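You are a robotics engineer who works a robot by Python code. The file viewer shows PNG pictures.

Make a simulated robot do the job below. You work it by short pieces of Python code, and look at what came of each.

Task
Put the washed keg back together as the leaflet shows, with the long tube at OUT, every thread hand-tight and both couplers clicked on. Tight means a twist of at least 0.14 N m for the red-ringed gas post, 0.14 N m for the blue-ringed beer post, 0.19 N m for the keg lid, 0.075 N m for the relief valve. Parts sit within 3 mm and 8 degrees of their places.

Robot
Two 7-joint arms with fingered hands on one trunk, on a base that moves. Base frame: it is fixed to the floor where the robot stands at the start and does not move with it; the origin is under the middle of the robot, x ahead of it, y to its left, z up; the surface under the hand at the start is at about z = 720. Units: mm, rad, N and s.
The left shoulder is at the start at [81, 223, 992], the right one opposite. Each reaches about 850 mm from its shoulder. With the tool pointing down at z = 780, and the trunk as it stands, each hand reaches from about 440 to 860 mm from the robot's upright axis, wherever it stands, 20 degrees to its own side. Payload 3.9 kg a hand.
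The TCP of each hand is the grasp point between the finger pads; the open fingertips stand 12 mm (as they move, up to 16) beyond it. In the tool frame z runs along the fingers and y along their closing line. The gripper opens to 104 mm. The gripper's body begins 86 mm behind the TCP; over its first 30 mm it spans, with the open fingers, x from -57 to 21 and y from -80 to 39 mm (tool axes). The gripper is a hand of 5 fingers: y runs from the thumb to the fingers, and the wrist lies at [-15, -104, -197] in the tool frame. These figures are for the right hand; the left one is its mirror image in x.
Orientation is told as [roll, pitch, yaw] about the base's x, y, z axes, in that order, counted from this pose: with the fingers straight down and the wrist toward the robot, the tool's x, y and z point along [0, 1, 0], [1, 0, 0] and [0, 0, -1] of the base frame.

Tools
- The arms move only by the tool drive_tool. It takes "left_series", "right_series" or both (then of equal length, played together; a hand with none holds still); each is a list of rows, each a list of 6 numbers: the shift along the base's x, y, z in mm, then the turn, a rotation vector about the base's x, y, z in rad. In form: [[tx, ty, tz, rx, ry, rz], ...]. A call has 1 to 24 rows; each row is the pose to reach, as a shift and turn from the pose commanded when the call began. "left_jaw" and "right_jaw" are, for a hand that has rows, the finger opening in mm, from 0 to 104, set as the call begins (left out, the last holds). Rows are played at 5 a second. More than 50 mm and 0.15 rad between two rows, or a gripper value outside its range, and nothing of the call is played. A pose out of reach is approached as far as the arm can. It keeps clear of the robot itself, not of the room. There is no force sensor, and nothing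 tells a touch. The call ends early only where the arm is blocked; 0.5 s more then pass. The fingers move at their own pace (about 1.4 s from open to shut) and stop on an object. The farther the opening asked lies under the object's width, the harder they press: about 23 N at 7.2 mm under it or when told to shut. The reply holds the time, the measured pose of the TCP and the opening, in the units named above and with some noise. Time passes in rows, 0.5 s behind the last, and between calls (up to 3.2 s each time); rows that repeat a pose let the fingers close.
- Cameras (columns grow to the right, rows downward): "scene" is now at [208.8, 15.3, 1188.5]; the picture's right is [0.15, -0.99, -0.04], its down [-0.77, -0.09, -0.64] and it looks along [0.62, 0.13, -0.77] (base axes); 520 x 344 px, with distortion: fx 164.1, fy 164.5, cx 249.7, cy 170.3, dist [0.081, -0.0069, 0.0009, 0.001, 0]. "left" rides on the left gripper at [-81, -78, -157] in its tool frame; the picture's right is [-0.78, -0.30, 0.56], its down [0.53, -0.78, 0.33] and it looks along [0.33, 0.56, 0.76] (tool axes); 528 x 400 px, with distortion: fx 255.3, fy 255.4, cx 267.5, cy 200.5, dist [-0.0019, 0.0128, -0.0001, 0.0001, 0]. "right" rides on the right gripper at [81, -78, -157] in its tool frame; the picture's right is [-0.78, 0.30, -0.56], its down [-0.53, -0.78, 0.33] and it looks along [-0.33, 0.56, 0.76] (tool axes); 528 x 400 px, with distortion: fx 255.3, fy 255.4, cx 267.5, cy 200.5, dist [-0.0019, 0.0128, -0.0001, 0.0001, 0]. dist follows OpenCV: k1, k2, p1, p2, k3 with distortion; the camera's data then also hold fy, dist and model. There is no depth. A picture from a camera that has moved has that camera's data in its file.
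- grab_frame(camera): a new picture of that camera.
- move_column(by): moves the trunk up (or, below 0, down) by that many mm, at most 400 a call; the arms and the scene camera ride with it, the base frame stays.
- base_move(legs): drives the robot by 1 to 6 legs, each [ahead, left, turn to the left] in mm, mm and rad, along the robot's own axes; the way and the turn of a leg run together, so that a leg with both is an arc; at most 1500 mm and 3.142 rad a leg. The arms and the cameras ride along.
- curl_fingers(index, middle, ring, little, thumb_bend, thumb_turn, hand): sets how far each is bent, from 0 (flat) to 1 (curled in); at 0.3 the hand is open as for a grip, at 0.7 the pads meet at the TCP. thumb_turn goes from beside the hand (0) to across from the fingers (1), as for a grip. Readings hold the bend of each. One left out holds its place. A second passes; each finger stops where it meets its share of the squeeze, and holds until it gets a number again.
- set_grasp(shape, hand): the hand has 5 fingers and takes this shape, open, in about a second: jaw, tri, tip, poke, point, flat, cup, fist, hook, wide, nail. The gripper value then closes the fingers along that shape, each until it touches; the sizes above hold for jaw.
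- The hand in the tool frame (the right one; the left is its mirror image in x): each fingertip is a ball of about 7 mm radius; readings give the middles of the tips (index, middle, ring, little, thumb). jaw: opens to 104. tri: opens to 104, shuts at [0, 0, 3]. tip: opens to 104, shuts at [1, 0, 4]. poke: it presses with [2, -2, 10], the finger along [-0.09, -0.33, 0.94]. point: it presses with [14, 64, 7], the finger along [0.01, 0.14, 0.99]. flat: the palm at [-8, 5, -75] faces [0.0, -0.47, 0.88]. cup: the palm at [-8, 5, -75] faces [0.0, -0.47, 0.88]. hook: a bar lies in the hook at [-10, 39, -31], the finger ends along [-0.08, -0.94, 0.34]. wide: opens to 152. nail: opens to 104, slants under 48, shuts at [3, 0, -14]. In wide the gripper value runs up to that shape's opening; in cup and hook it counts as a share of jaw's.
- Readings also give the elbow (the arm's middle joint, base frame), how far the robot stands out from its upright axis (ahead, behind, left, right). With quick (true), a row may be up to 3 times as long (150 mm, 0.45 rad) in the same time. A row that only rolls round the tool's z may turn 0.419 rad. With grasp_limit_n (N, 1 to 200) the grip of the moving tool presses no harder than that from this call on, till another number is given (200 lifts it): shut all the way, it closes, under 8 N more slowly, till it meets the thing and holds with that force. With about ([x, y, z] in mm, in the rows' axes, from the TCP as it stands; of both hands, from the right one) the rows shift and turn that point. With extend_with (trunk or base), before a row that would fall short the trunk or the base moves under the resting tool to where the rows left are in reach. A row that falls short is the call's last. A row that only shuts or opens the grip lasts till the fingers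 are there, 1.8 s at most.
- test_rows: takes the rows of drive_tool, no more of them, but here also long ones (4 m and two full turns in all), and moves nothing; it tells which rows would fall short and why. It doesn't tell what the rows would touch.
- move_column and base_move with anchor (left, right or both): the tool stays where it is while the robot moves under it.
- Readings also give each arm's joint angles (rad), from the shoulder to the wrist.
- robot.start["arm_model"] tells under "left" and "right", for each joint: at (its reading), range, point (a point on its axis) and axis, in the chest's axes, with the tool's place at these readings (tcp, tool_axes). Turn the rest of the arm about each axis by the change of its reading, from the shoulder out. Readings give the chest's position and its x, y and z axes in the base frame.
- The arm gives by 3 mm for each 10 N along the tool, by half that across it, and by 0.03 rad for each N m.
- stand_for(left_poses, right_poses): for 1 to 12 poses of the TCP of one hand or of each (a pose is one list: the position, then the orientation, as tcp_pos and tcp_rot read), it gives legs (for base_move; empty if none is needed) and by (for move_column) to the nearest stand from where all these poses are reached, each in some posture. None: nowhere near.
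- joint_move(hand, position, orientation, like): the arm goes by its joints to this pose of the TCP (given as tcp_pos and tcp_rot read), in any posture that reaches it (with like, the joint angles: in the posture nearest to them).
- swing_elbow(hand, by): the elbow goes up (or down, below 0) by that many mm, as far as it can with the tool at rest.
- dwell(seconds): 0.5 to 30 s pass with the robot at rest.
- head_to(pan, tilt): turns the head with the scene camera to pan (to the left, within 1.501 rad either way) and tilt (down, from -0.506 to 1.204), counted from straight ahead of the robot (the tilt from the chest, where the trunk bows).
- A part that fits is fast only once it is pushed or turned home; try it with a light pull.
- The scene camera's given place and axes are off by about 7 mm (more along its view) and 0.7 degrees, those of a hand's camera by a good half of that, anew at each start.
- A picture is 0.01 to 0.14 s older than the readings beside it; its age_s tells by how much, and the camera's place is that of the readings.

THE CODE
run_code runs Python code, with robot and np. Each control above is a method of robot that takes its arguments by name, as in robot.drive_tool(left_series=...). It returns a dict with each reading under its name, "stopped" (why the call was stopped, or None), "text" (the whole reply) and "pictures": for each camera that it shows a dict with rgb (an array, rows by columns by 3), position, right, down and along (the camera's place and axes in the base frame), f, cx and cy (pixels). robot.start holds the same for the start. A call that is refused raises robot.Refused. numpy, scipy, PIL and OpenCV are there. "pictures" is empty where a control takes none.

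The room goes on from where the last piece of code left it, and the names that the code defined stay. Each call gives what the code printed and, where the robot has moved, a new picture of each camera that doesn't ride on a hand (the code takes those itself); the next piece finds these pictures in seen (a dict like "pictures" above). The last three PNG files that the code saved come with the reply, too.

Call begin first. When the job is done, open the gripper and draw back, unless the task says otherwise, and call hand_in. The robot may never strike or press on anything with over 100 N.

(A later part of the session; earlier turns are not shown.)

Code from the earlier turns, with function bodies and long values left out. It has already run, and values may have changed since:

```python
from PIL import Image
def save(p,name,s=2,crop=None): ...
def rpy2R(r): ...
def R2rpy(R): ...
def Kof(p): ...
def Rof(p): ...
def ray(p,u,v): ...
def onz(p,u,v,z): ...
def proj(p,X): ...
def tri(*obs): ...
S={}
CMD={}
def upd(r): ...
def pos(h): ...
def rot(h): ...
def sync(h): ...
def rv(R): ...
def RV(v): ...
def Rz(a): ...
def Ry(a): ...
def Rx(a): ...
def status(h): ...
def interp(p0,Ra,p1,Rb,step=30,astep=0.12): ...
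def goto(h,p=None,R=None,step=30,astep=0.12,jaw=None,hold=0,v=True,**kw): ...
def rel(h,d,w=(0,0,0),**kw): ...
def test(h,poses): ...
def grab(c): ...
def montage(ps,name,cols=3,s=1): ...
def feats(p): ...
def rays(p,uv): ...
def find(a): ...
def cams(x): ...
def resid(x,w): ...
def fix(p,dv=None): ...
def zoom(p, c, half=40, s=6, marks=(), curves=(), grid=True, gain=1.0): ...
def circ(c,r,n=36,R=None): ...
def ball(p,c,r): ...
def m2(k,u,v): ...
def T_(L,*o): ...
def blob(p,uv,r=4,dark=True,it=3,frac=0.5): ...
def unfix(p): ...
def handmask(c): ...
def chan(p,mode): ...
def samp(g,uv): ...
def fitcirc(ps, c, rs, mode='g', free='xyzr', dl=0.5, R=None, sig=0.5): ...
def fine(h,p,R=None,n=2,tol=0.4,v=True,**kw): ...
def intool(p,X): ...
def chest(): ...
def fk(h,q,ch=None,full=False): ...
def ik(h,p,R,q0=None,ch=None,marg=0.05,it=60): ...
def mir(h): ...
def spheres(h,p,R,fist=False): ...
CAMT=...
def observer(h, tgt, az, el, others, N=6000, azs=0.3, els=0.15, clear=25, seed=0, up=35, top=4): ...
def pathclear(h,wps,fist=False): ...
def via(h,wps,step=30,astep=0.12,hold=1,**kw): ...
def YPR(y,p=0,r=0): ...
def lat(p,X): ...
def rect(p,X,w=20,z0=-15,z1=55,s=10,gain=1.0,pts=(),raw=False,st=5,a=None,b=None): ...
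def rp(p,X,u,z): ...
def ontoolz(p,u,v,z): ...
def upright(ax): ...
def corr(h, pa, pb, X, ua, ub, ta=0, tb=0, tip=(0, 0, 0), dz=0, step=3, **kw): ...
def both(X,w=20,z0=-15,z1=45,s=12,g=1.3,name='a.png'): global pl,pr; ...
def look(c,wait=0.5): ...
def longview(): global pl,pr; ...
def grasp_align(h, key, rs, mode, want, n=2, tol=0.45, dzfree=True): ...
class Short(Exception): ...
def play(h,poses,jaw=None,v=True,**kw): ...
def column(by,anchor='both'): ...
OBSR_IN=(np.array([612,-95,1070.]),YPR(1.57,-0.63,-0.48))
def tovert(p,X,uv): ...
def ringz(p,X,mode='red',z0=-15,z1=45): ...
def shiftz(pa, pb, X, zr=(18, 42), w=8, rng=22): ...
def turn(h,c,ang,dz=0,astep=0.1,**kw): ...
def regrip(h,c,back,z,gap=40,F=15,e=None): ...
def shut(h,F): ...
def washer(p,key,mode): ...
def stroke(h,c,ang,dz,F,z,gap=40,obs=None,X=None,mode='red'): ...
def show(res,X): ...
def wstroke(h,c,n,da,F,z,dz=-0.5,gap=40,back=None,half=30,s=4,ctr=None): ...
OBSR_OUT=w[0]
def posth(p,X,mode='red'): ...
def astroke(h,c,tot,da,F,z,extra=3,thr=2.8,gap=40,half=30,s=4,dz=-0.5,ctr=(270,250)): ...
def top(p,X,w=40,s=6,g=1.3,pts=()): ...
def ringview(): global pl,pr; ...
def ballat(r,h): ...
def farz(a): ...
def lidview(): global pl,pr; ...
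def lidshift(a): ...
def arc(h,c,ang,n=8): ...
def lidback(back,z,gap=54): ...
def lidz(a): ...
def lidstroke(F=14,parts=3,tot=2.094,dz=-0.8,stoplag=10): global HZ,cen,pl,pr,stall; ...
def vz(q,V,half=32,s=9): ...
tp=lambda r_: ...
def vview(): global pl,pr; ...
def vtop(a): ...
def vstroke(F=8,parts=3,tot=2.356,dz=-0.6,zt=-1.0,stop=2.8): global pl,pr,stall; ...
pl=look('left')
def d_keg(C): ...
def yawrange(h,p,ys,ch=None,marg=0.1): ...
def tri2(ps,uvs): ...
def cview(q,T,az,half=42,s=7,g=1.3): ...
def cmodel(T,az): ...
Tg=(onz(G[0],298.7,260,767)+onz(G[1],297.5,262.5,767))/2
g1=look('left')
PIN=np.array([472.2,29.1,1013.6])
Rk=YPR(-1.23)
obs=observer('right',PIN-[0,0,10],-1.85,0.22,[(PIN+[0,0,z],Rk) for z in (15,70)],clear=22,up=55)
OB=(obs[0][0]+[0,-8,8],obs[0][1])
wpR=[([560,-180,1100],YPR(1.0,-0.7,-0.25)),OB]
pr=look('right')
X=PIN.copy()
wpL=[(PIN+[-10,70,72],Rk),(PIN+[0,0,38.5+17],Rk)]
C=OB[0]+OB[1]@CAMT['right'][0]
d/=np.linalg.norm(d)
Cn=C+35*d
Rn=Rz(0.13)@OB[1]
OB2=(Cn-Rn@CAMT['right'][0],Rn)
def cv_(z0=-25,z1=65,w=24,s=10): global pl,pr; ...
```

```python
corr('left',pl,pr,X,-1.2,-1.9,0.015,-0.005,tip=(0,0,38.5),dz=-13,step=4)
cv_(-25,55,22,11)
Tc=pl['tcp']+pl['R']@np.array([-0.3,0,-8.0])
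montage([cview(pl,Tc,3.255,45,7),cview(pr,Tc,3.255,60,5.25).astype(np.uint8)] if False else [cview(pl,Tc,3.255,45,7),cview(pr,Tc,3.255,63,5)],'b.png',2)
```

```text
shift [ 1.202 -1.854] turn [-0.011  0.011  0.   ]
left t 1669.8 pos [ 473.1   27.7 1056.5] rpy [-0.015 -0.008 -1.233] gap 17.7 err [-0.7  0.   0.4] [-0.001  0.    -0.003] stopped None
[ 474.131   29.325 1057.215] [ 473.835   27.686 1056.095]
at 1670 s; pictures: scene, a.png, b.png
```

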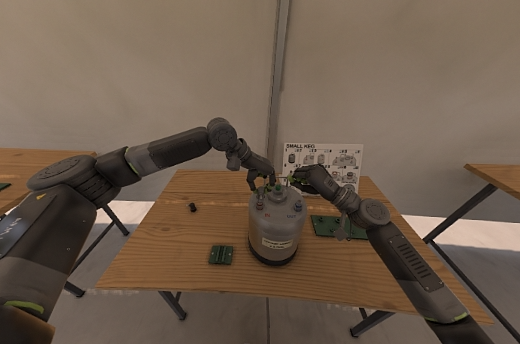

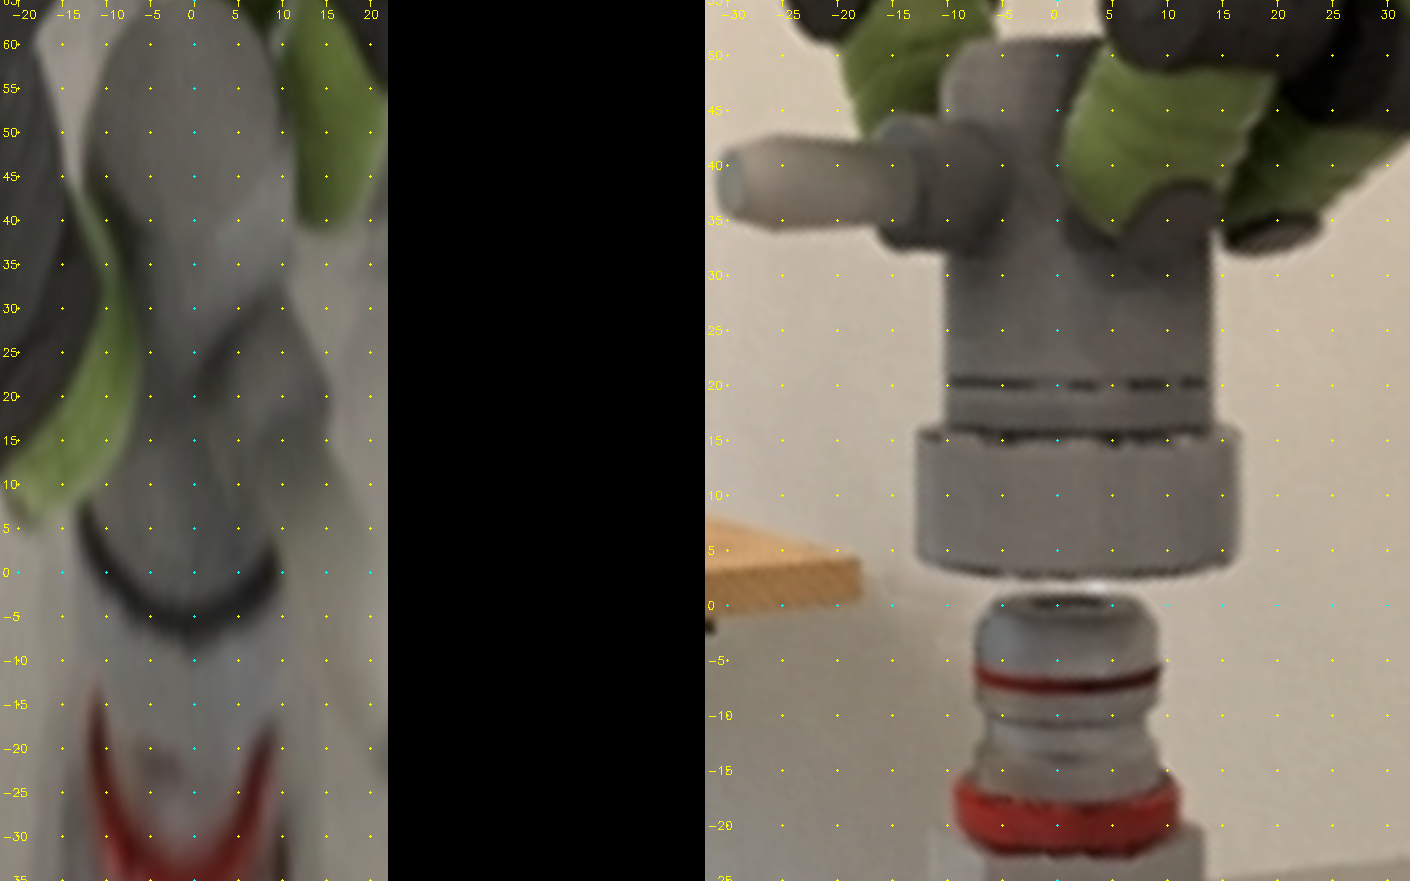

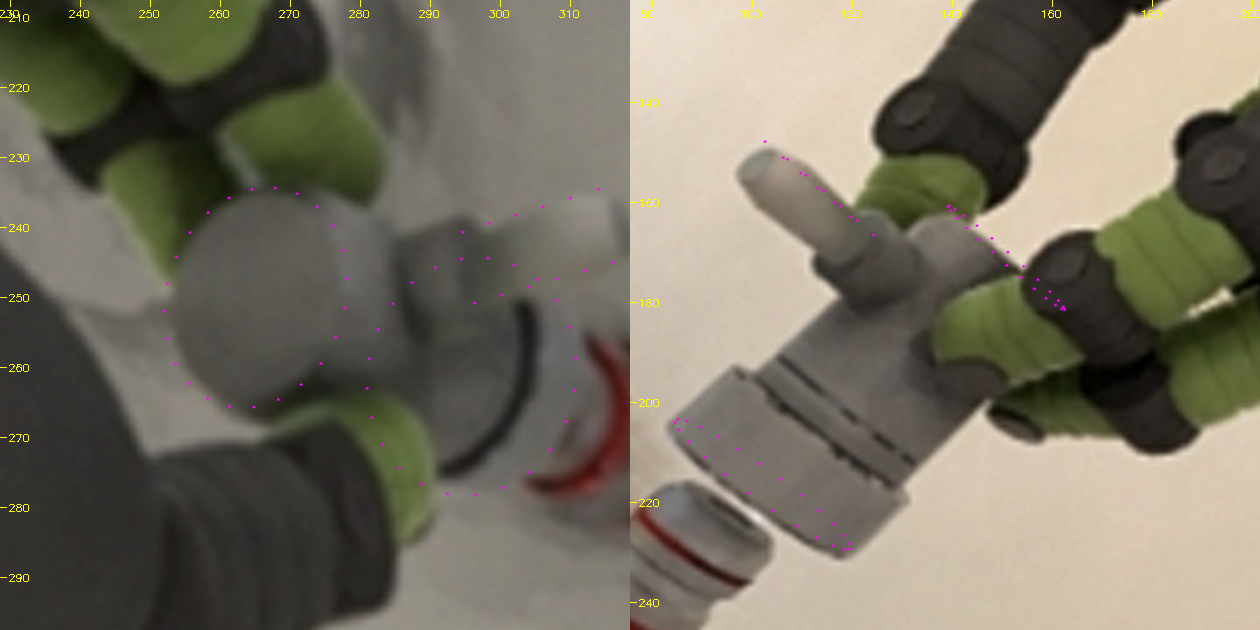

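```python
corr('left',pl,pr,X,-0.3,0.9,0,0,tip=(0,0,38.5),dz=-11,step=1.5)
cv_(-35,45,22,11)
```

```text
shift [-0.948  0.113] turn [-0.  0.  0.]
left t 1672.5 pos [ 471.    29.2 1046.2] rpy [-0.014 -0.009 -1.232] gap 17.7 err [-1.9  1.4  1.1] [-0.002 -0.001 -0.002] stopped None
[ 472.235   30.159 1047.119] [ 472.886   27.799 1045.095]
at 1673 s; pictures: scene, a.png
```

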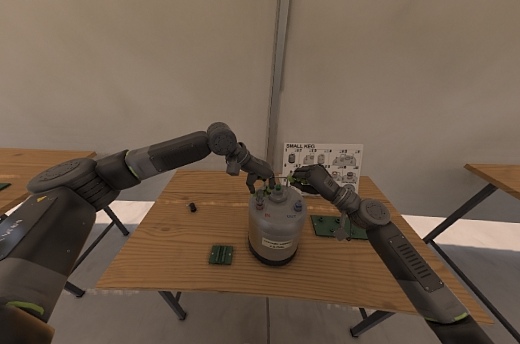

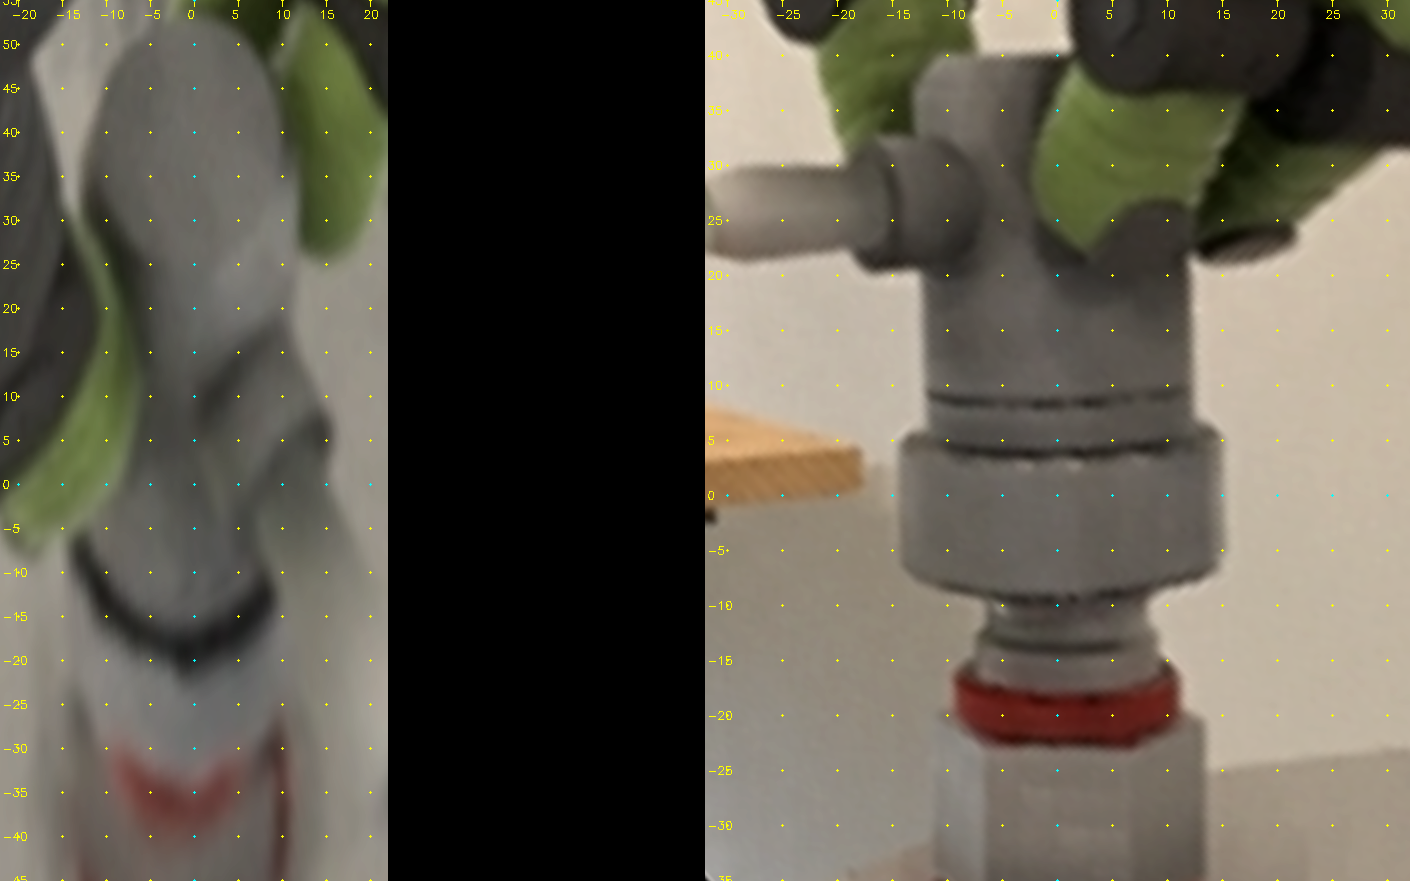

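```python
rel('left',0.8*lat(pr,X),jaw=0,hold=2,grasp_limit_n=23,v=False)
ims=[]
for dz in (-4,-4,-3):
    rel('left',[0,0,dz],step=1,hold=1,v=False);pl=look('left');pr=look('right',0)
    print(pl['tcp'].round(1),CMD['left'][0].round(1),pl['tips'][[0,1,4]].ravel())
    ims.append(rect(pr,X,26,-35,42,11,1.25))
montage(ims,'a.png',3)
```

```text
[ 473.1   29.5 1042. ] [ 473.6   27.4 1041.1] [ -8.2  13.5   4.5   9.1  14.3   3.7   1.3 -17.    2.4]
[ 472.7   29.8 1039. ] [ 473.6   27.4 1037.1] [ -8.2  13.5   4.5   9.1  14.3   3.7   1.3 -17.    2.4]
[ 473.7   30.3 1037.9] [ 473.6   27.4 1034.1] [ -7.3  13.6   3.7   9.4  13.4   3.8  -1.2 -17.1   3. ]
at 1679 s; pictures: scene, a.png
```

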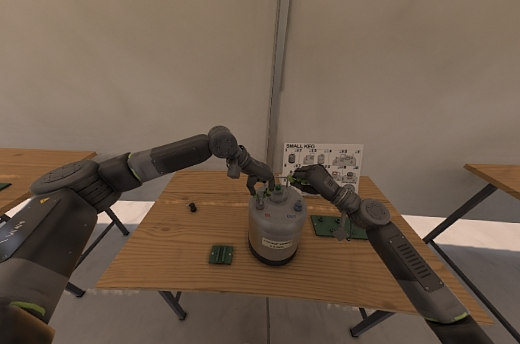

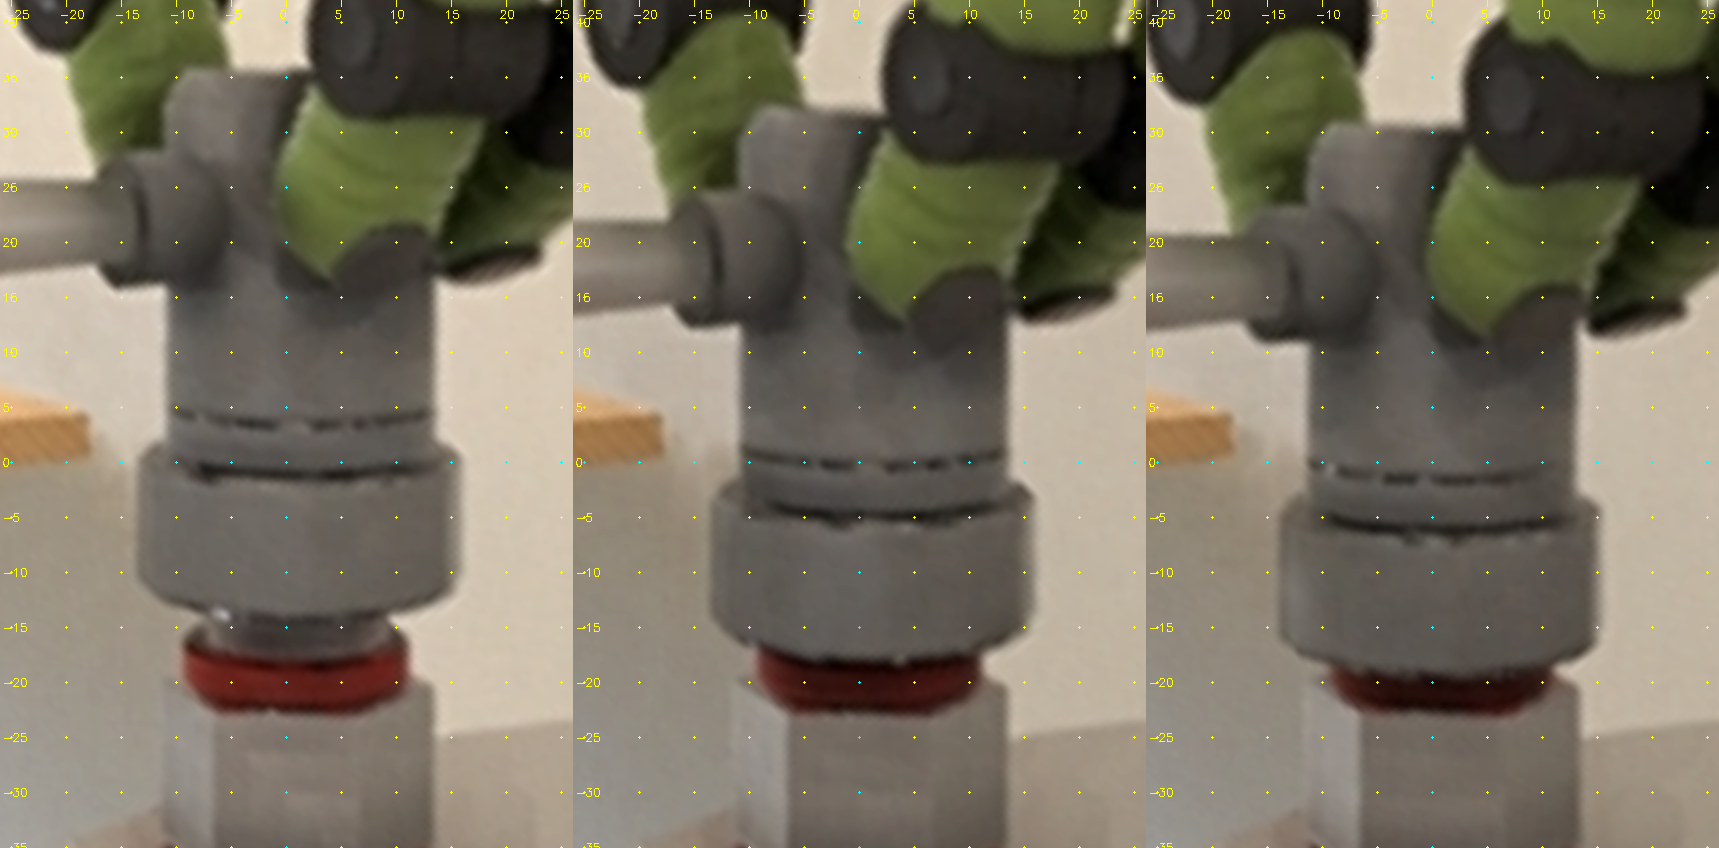

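```python
ims=[ims[-1]]
for dz in (-2.5,-2.5):
    rel('left',[0,0,dz],step=1,hold=1,v=False);pl=look('left');pr=look('right',0)
    print(pl['tcp'].round(1),CMD['left'][0].round(1),pl['tips'][[0,1,4]].ravel())
    ims.append(rect(pr,X,26,-35,42,11,1.25))
montage(ims,'a.png',3)
```

```text
[ 472.5   29.5 1037.3] [ 473.6   27.4 1031.6] [ -7.3  13.6   3.7  10.2  12.6   4.1   0.4 -16.9   3. ]
[ 473.    28.7 1036.3] [ 473.6   27.4 1029.1] [ -7.3  13.6   3.7  10.2  12.6   4.1   0.4 -16.9   3. ]
at 1682 s; pictures: scene, a.png
```

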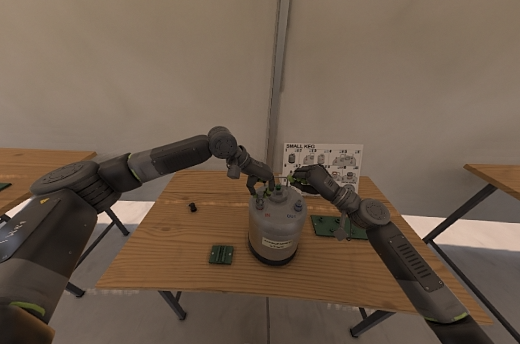

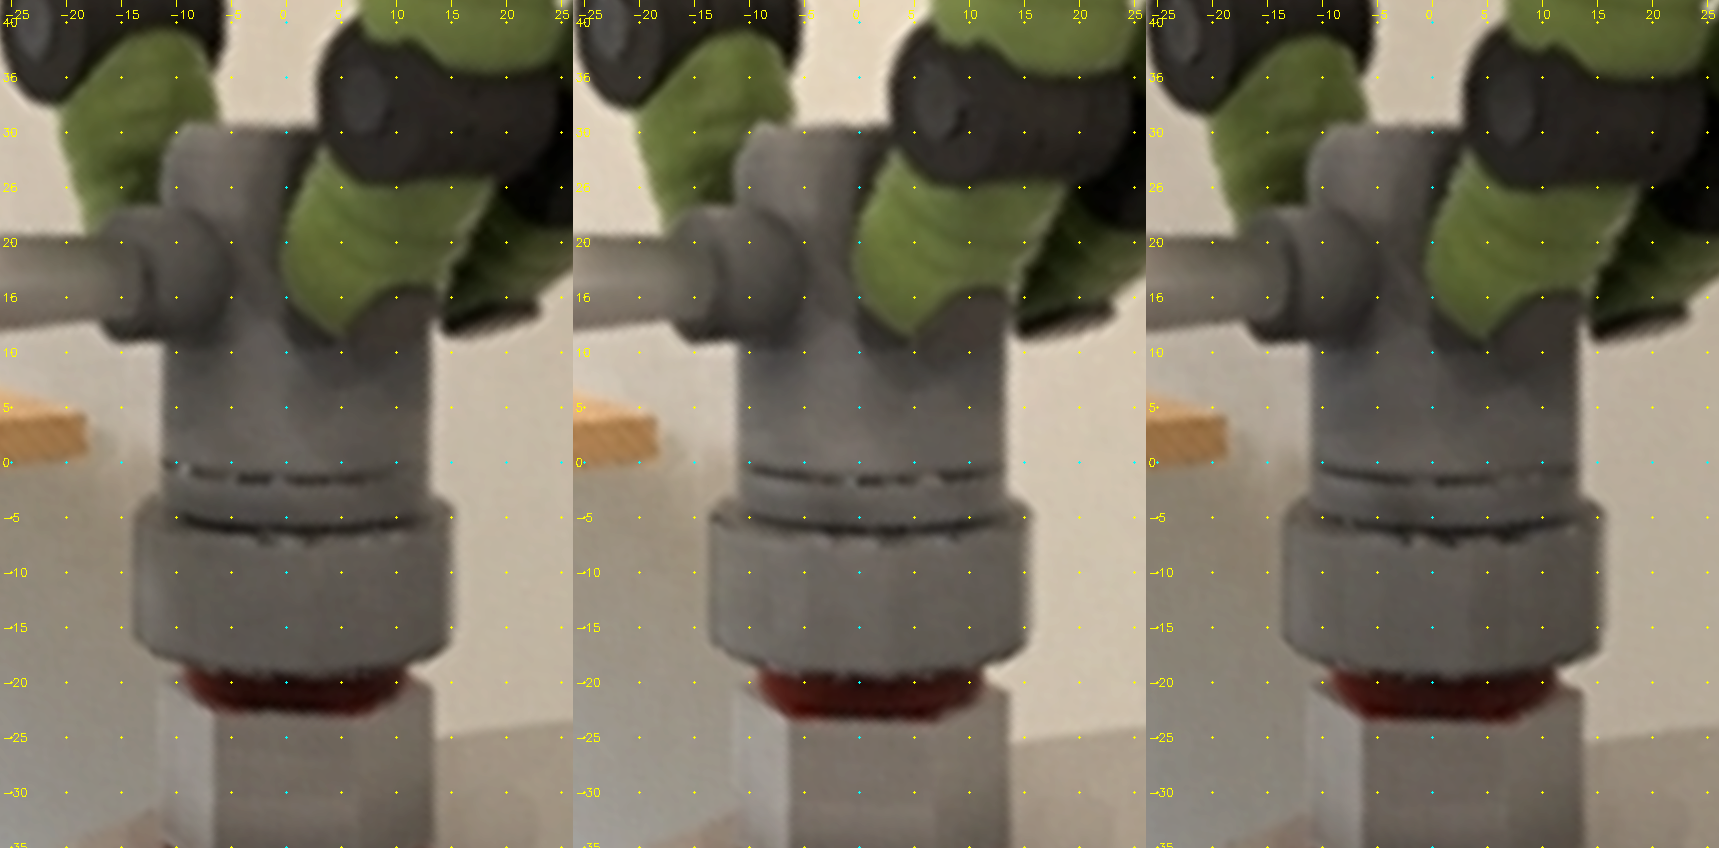

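```python
rel('left',[0,0,7.6],step=2,hold=1,v=False)
rel('left',[0,0,0],jaw=0,hold=3,grasp_limit_n=2,v=False)
pl=look('left');pr=look('right',0);ims=[rect(pr,X,26,-35,42,11,1.25)];print(pl['tcp'].round(1),CMD['left'][0].round(1),pl['tips'][[0,1,4]].ravel())
for dz in (2.5,2.5):
    rel('left',[0,0,dz],step=1,hold=1,v=False);pl=look('left');pr=look('right',0)
    print(pl['tcp'].round(1),CMD['left'][0].round(1),pl['tips'][[0,1,4]].ravel())
    ims.append(rect(pr,X,26,-35,42,11,1.25))
montage(ims,'a.png',3)
```

```text
[ 472.7   29.1 1037.6] [ 473.6   27.4 1036.7] [ -8.9  14.7   4.2   8.7  14.2   4.8   0.2 -18.9   2.8]
[ 474.4   29.8 1039.8] [ 473.6   27.4 1039.2] [ -8.9  13.8   3.4   8.7  14.2   4.8   0.2 -18.9   2.8]
[ 473.5   28.7 1041.6] [ 473.6   27.4 1041.7] [ -8.9  13.8   3.4   9.7  15.    3.5   0.3 -20.3   3. ]
at 1688 s; pictures: scene, a.png
```

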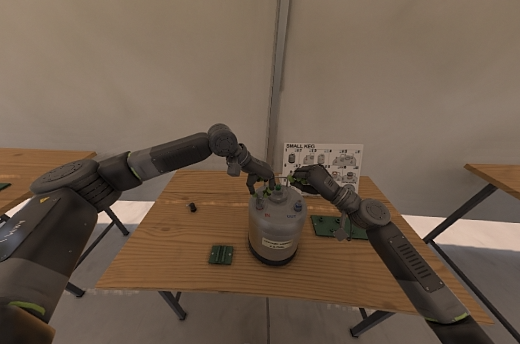

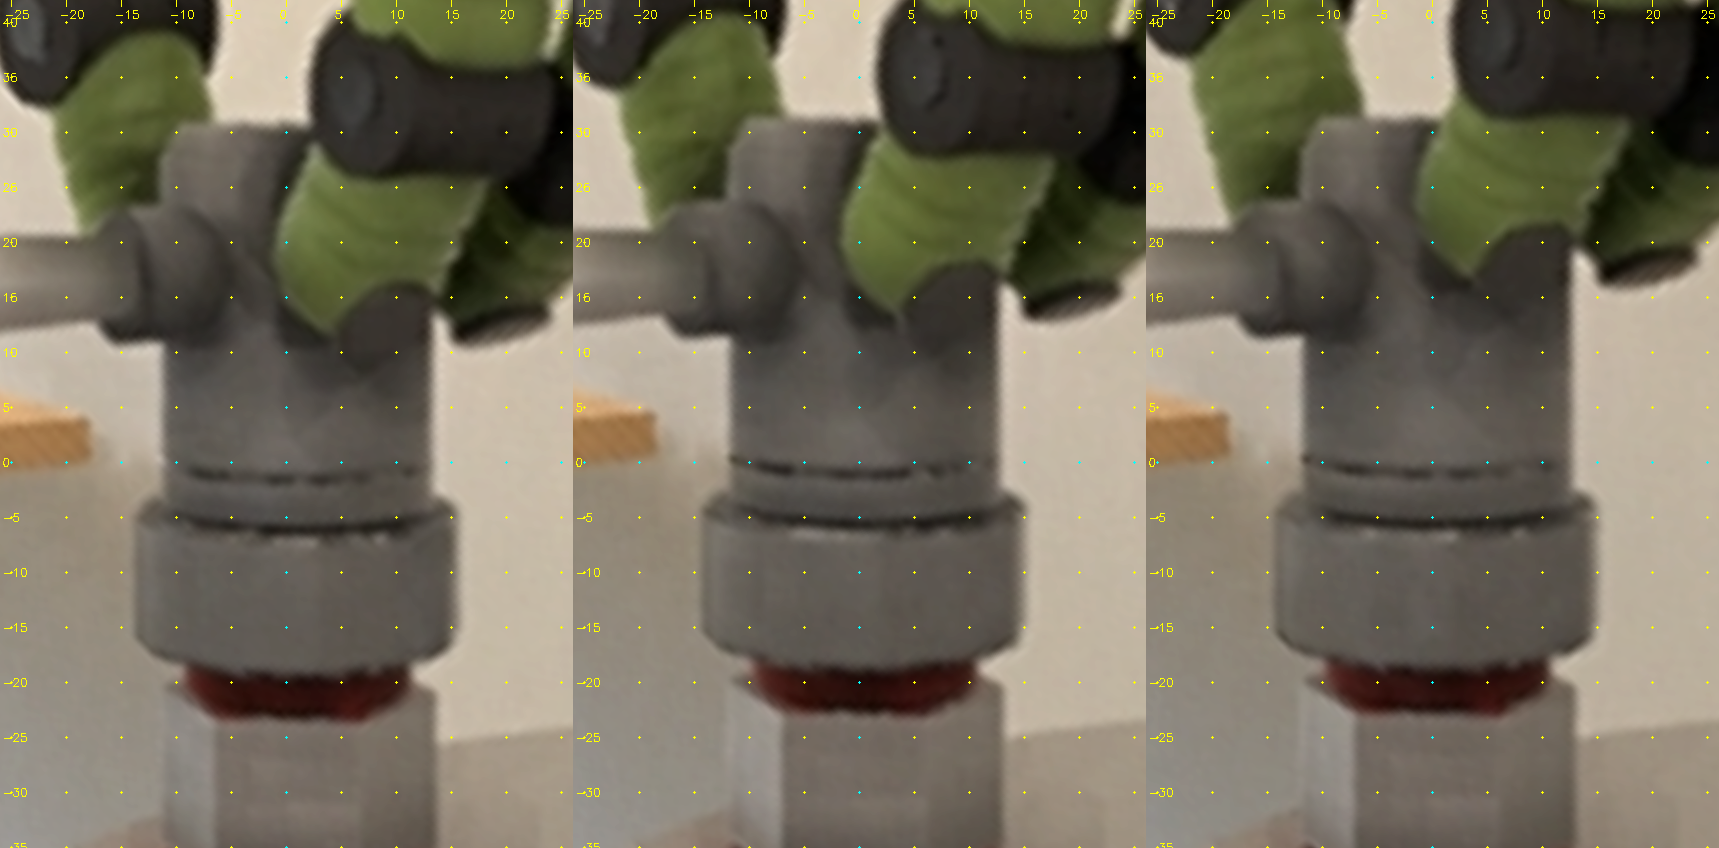

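```python
rel('left',[0,0,0],jaw=44,hold=3,v=False)
rel('left',[0,0,45],step=10,hold=1,v=False)
pl=look('left');pr=look('right',0)
montage([rect(pr,X,40,-40,42,9,1.25),cview(pl,np.array([473,29.5,1044.5]),3.255,45,8)],'a.png',2)
wpL=[([480,170,1100],YPR(-1.0)),([590,370,980],YPR(-0.4))]
pathclear('left',wpL);via('left',wpL)
wpR=[([540,-150,1110],YPR(1.2,-0.9,-0.3)),([560,-280,1080],YPR(0.8,-0.4,0))]
pathclear('right',wpR,True);via('right',wpR)
column(-150)
test('left',[([618,393,815],YPR(0.7)),([618,393,815],YPR(-0.2)),([618,393,758],YPR(-0.2))])
```

```text
clear keg 67 other 53
left t 1695.5 pos [589.2 370.6 984.3] rpy [-0.003  0.002 -0.407] gap 42.4 err [-0.8  0.6  4.3] [-0.002  0.003 -0.007] stopped None
clear keg 54 other 361
right t 1698.3 pos [ 556.9 -279.7 1078.5] rpy [-0.002 -0.401  0.803] gap 0.1 err [-3.1  0.3 -1.5] [-0.001 -0.002  0.002] stopped None
column None [-170.0, 222.0] [588.5 370.9 987.1] [ 556.4 -278.5 1082.4]
every row is in reach
left fingertips at the last pose, as now bent (base frame): [[645.0, 381.0, 752.0], [649.0, 397.0, 752.0], [617.0, 420.0, 811.0], [618.0, 431.0, 818.0], [589.0, 400.0, 753.0]]
at 1701 s; pictures: scene, a.png
```

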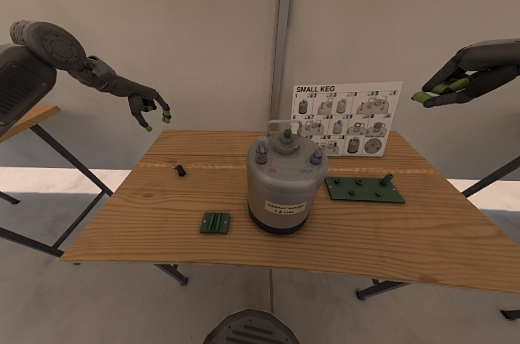

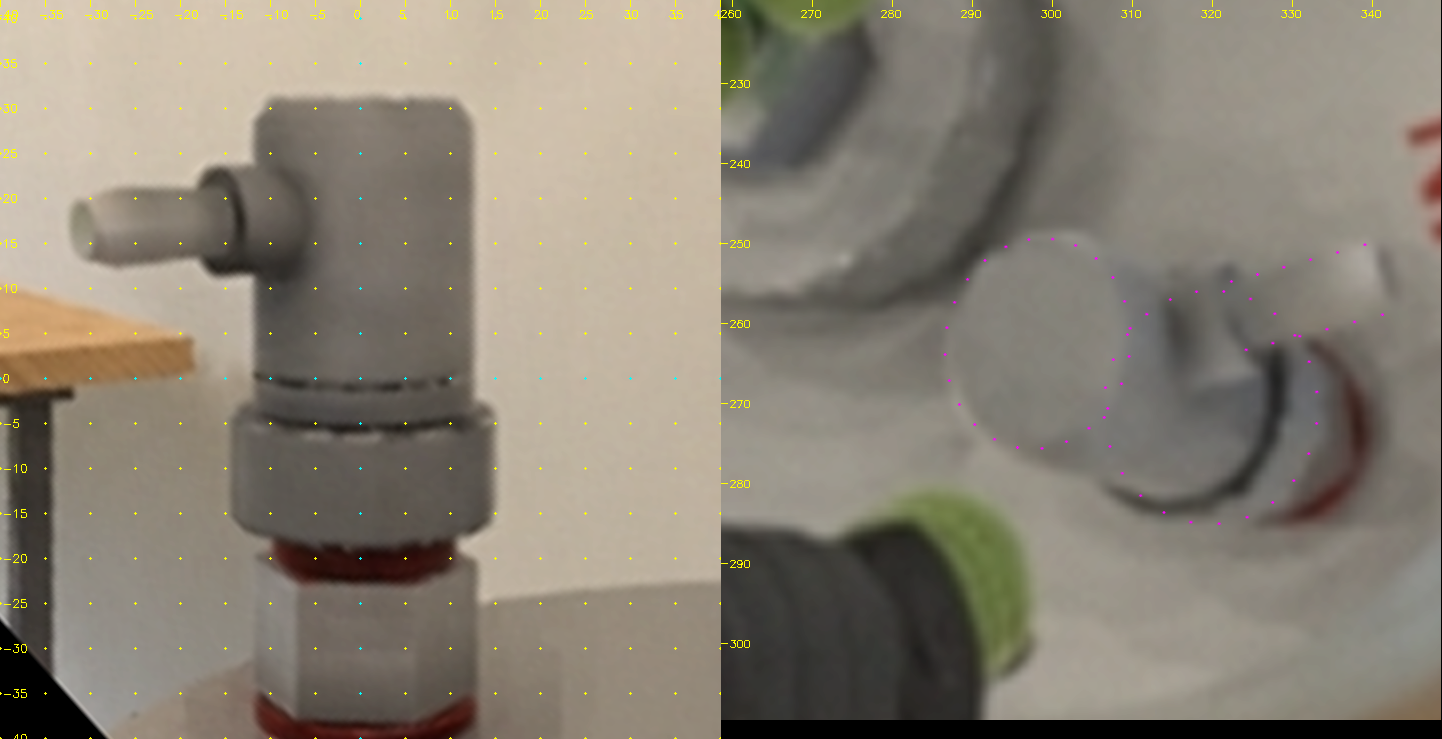

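```python
_dk2=d_keg
EXTRA=[((472.8,29.3),15,1046),((450,27),13,1036)]
def d_keg(C):
    d=_dk2(C)
    for c,r,z in EXTRA:
        dr=np.hypot(*(C[:,:2]-c).T)-r;dz=C[:,2]-z
        d=np.minimum(d,np.where((dr>0)&(dz>0),np.hypot(dr,dz),np.maximum(dr,dz)))
    return d
rel('left',[0,0,0],jaw=48,v=False)
G=[]
for p,y in (([618,393,815],0.8),([618,393,815],-0.3)):
    goto('left',p,YPR(y),hold=1,v=False);G.append(look('left'))
Tb=np.array([618,393,767.])
montage([cview(q,Tb,1.6,45,8,1.6) for q in G],'a.png',2)
```

```text
at 1709 s; pictures: scene, a.png
```

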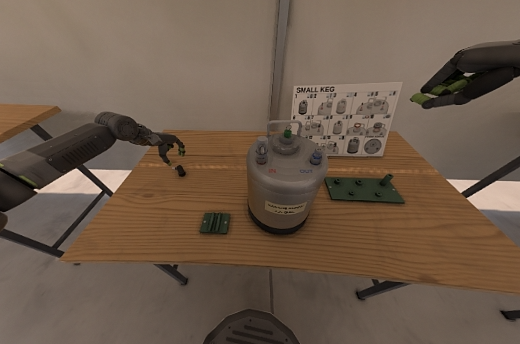

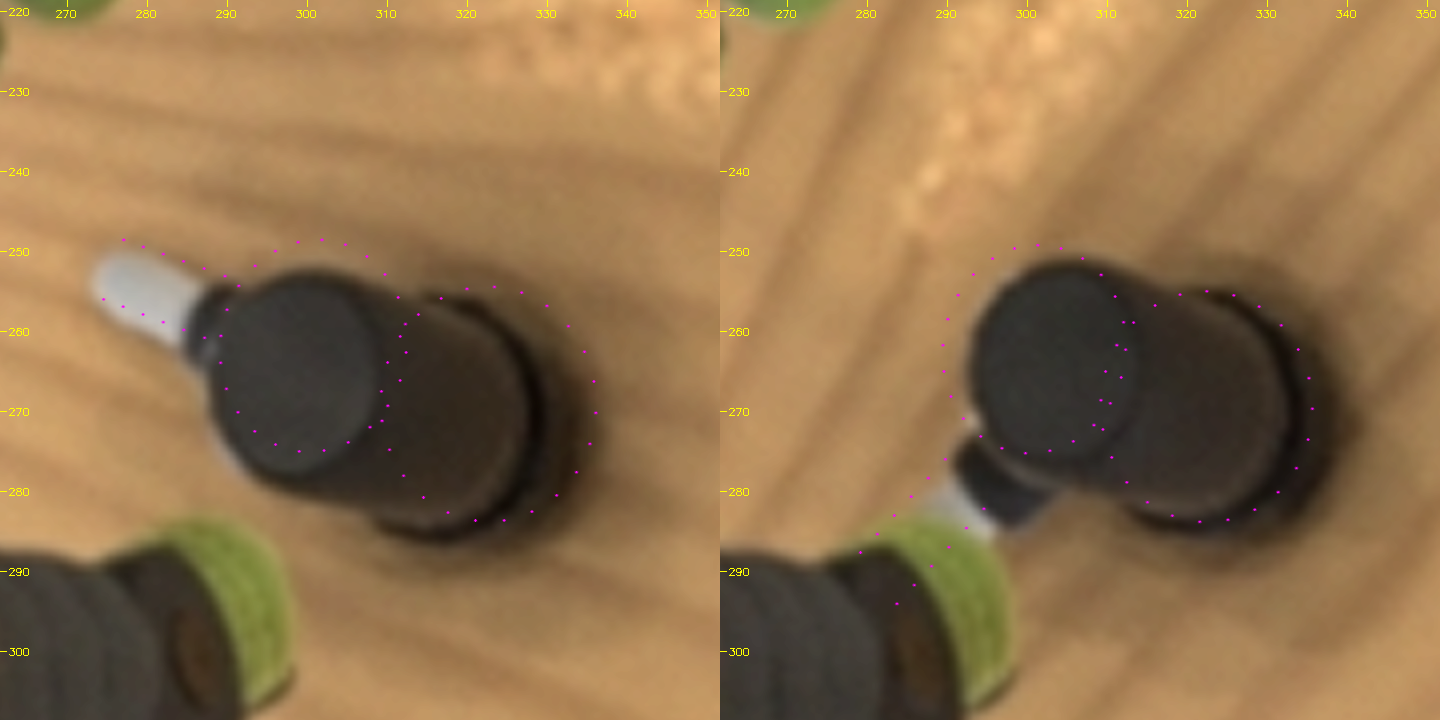

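```python
T,res=tri2(G,[(298.7,265.3),(303.7,264)]);print(T,res)
Tb=(onz(G[0],298.7,265.3,767)+onz(G[1],303.7,264,767))/2
B=onz(G[0],276,253.3,756);azb=np.arctan2(*(B-onz(G[0],298.7,265.3,767))[[1,0]]);print(Tb,azb)
want=np.array([0,0.8,-7.5]);Rg=YPR(azb-1.85)
via('left',[(Tb-Rg@want+[0,0,35],Rg),(Tb-Rg@want+[0,0,12],Rg)],step=10)
q=look('left');print(intool(q,Tb),q['tips'][[0,1,4]].ravel())
montage([cview(q,Tb,azb,50,8,1.6)],'a.png',1)
```

```text
[614.382 392.108 768.132] [array([0.5, 0.5]), array([-0.6,  0.1])]
[614.556 392.602 767.   ] 1.5236365549771371
left t 1710.3 pos [615.4 394.4 770.3] rpy [ 0.003  0.004 -0.32 ] gap 46.5 err [ 1.6  1.5 -1.2] [0.004 0.003 0.006] stopped None
[-2.107  0.81   2.902] [ -7.9  30.6   4.3   9.3  31.3   3.4  -0.7 -31.8   2.9]
at 1711 s; pictures: scene, a.png
```

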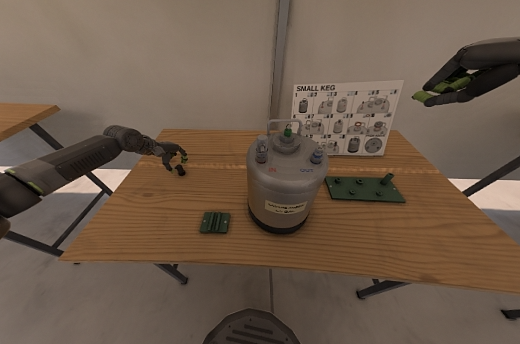

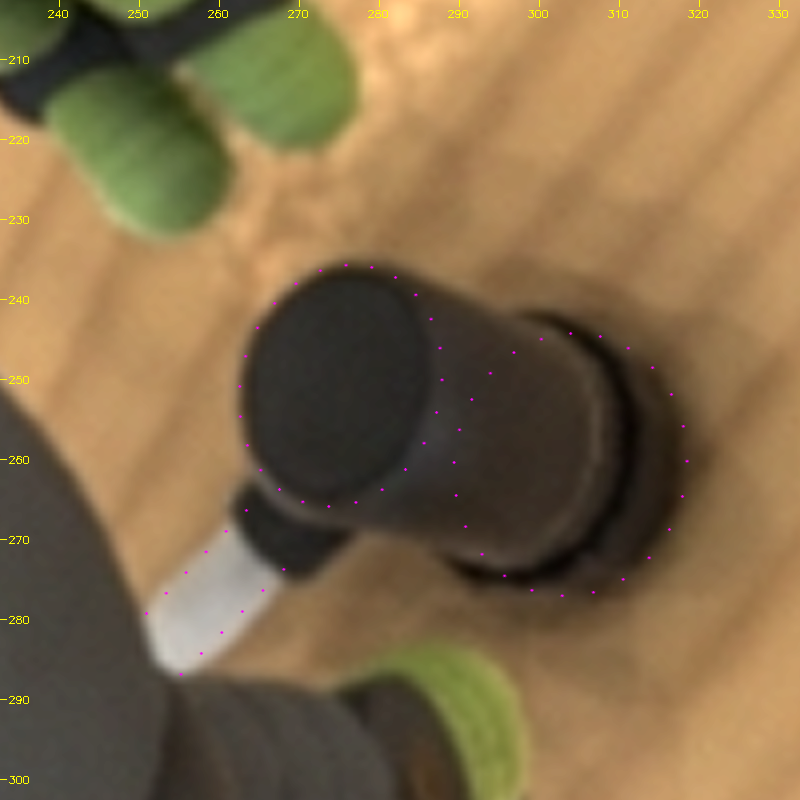

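```python
e=intool(q,Tb);rel('left',q['R']@(e-want)*[0.85,0.85,0.95],step=6,hold=1,v=False)
rel('left',[0,0,0],jaw=32,hold=2,v=False)
shut('left',10);g1=look('left');status('left');print(g1['tips'][[0,1,4]].ravel(),intool(g1,Tb),g1['tcp'])
rel('left',[0,0,30],step=6,hold=1,v=False);g2=look('left')
montage([cview(g1,Tb,azb,50,7,1.6),zoom(g2,proj(g1,Tb-[0,0,12]),50,7,gain=1.6)],'a.png',2)
test('left',[([420,345,800],YPR(0.4)),([400,345,790],YPR(1.15)),([400,345,758],YPR(1.15)),([400,345,810],YPR(1.15)),([400,345,810],YPR(0)),([400,345,810],YPR(-1.5)),([400,345,758],YPR(-1.5))])
```

```text
left t 1715.5 pos [613.6 392.8 758.6] rpy [ 0.003  0.004 -0.32 ] gap 18.3 err [ 0.4  1.6 -3. ] [0.004 0.003 0.006] stopped None
[ -8.2  15.9   4.1   8.9  14.4   3.5   1.1 -17.    3.5] [ 1.912  0.352 -8.701] [613.606 390.926 758.295]
every row is in reach
left fingertips at the last pose, as now bent (base frame): [[394.0, 330.0, 752.0], [410.0, 332.0, 752.0], [425.0, 353.0, 821.0], [437.0, 355.0, 827.0], [399.0, 363.0, 753.0]]
at 1717 s; pictures: scene, a.png
```

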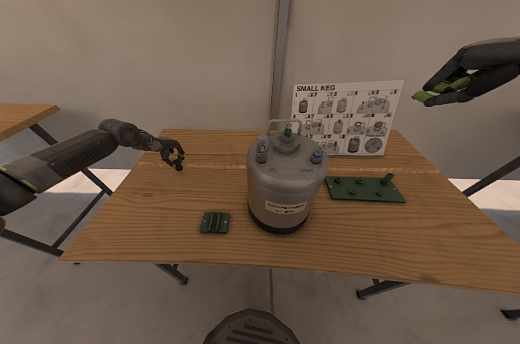

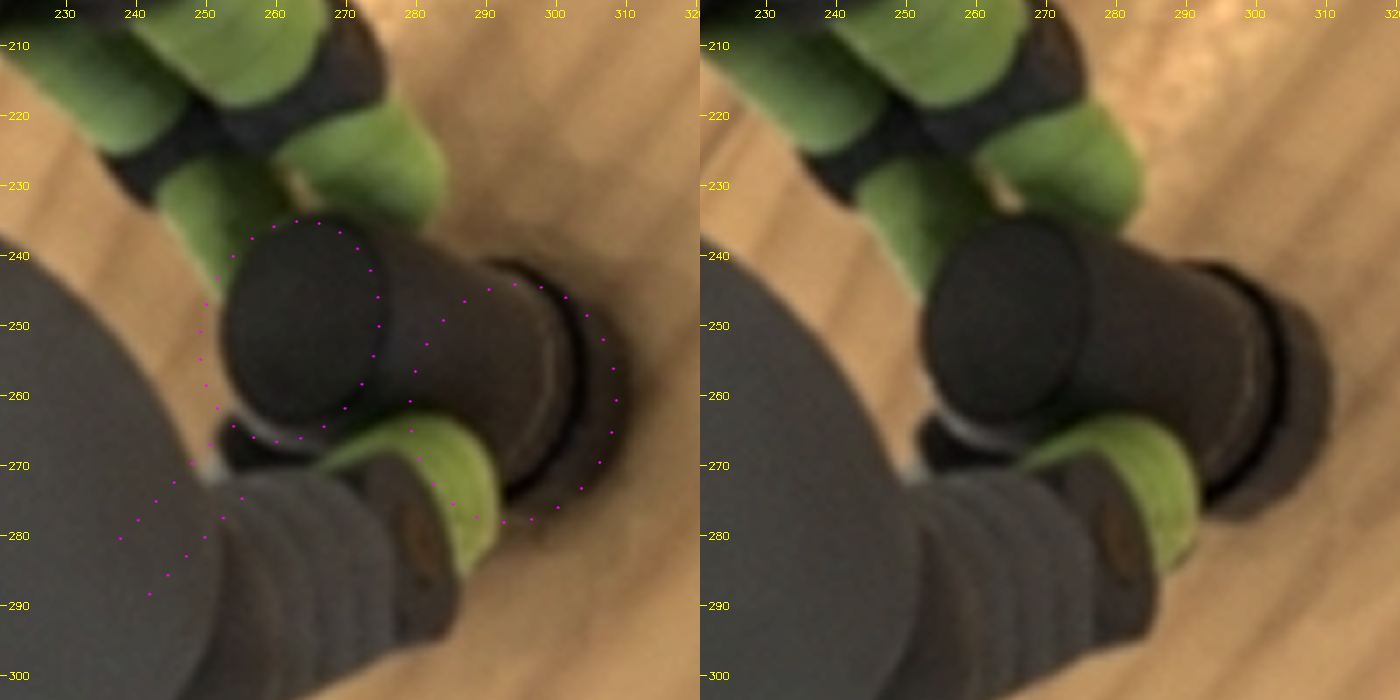

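```python
via('left',[([500,365,800],YPR(0.3)),([395,346,785],YPR(1.17)),([395,346,766],YPR(1.17))],step=20)
q=look('left');print(q['tcp'],S['left_elbow']);qs=[q]
for dz in (-4,-2.5,-2):
    rel('left',[0,0,dz],step=1.2,hold=1,v=False);q=look('left');qs.append(q);print(q['tcp'],CMD['left'][0])
montage([zoom(x,(280,252),45,5,gain=1.6) for x in qs],'a.png',4)
```

```text
left t 1720.8 pos [395.5 348.6 763.9] rpy [-0.001  0.     1.175] gap 18.1 err [ 0.5  2.6 -2.1] [-0.    -0.001  0.005] stopped None
[395.294 348.992 762.511] [187.4, 517.8, 991.8]
[396.658 345.96  759.585] [395. 346. 762.]
[395.952 346.09  758.235] [395.  346.  759.5]
[395.464 346.724 758.404] [395.  346.  757.5]
at 1726 s; pictures: scene, a.png
```

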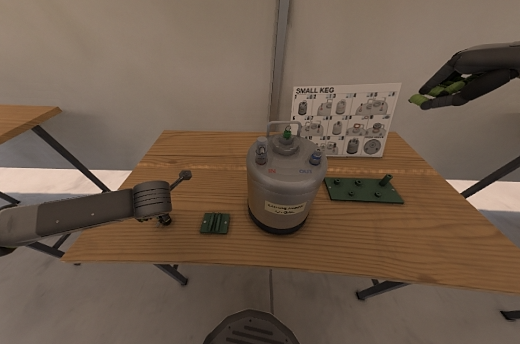

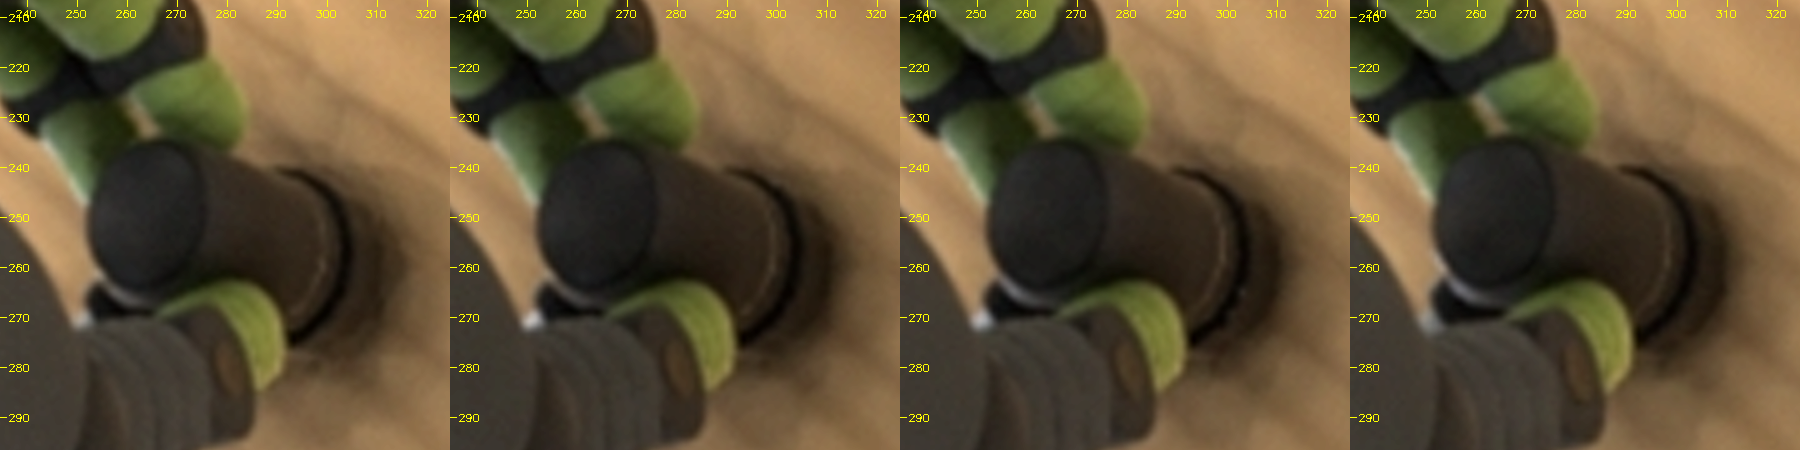

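```python
rel('left',[0,0,1.0],hold=1,v=False)
rel('left',[0,0,0],jaw=27,hold=2,v=False);rel('left',[0,0,0],jaw=48,hold=2,v=False)
rel('left',[0,0,50],step=12,hold=1,v=False)
G=[]
for y in (0.0,-1.45):
    goto('left',[395.5,346.5,810],YPR(y),hold=1,v=False);G.append(look('left'))
Tb=np.array([395.7,346.7,767.0])
montage([cview(q,Tb,3.02,45,8,1.6) for q in G],'a.png',2);print(S['left_elbow'])
```

```text
[110.6, 541.1, 1032.8]
at 1737 s; pictures: scene, a.png
```

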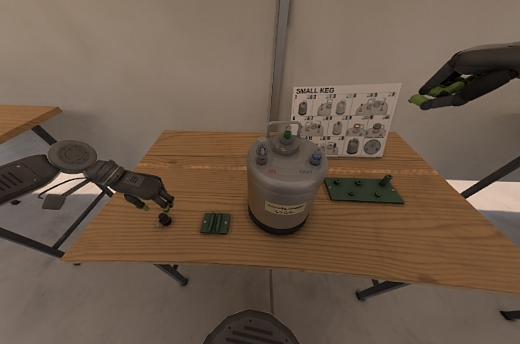

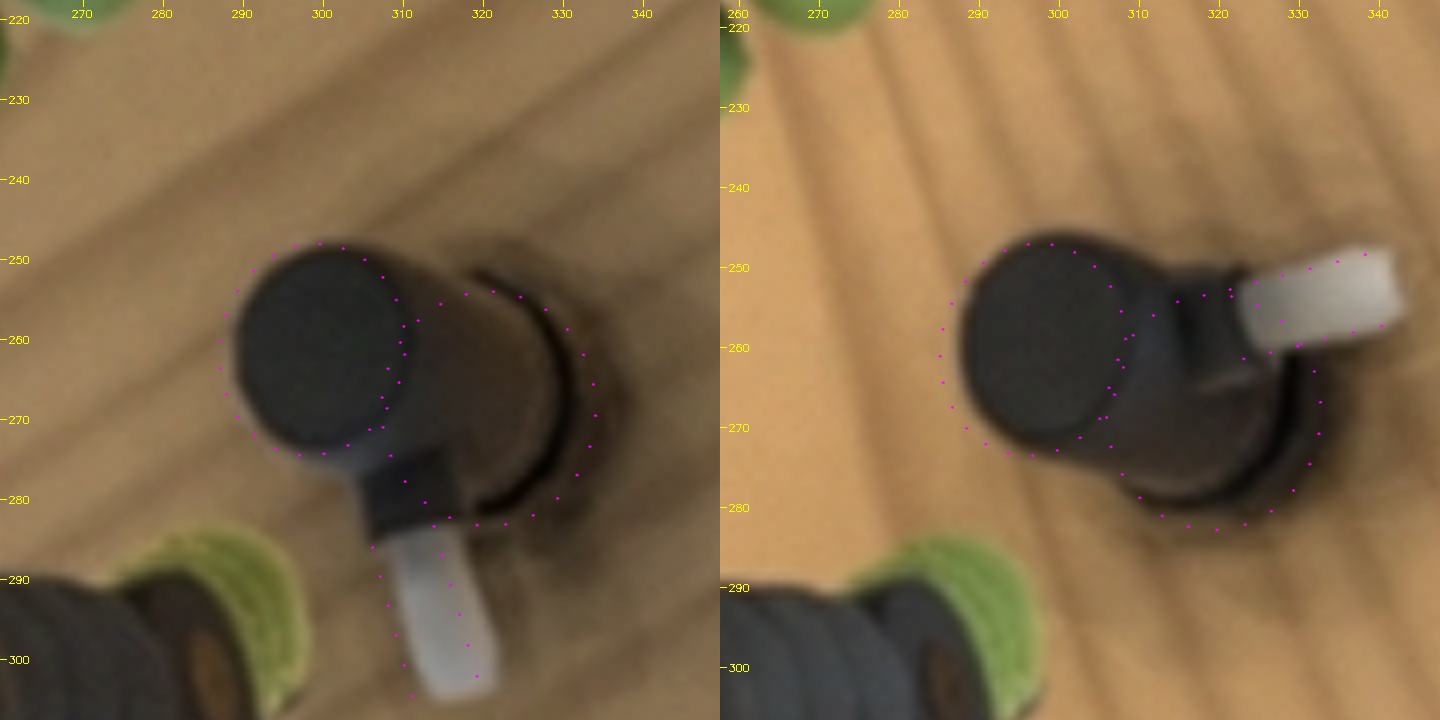

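```python
uv=[(300,261),(298.7,259.2)]
T,res=tri2(G,uv);B,res2=tri2(G,[(318,303),(341.5,252)]);azb=np.arctan2(*(B-T)[[1,0]])%(2*np.pi);print(T,res,B,res2,azb)
Tb=(onz(G[0],*uv[0],766)+onz(G[1],*uv[1],766))/2
want=np.array([0,0.6,-7.8]);Rg=YPR(-1.5)
via('left',[(Tb-Rg@want+[0,0,35],Rg),(Tb-Rg@want+[0,0,11],Rg)],step=10)
q=look('left');print(intool(q,Tb),q['tips'][[0,1,4]].ravel())
montage([cview(q,Tb,azb,50,8,1.6)],'a.png',1)
```

```text
[395.164 346.015 764.6  ] [array([0.4, 0.6]), array([-0.7,  0.3])] [361.44  349.798 752.679] [array([0.3, 0.6]), array([-0.5,  0.2])] 3.0298760360701227
left t 1738.2 pos [396.8 349.1 769.9] rpy [ 0.     0.    -1.492] gap 47.6 err [2.3 2.4 0.7] [0.    0.    0.008] stopped None
[-0.794  3.111  1.568] [ -9.5  31.1   4.1   9.6  31.1   3.2   0.  -32.1   2. ]
at 1739 s; pictures: scene, a.png
```

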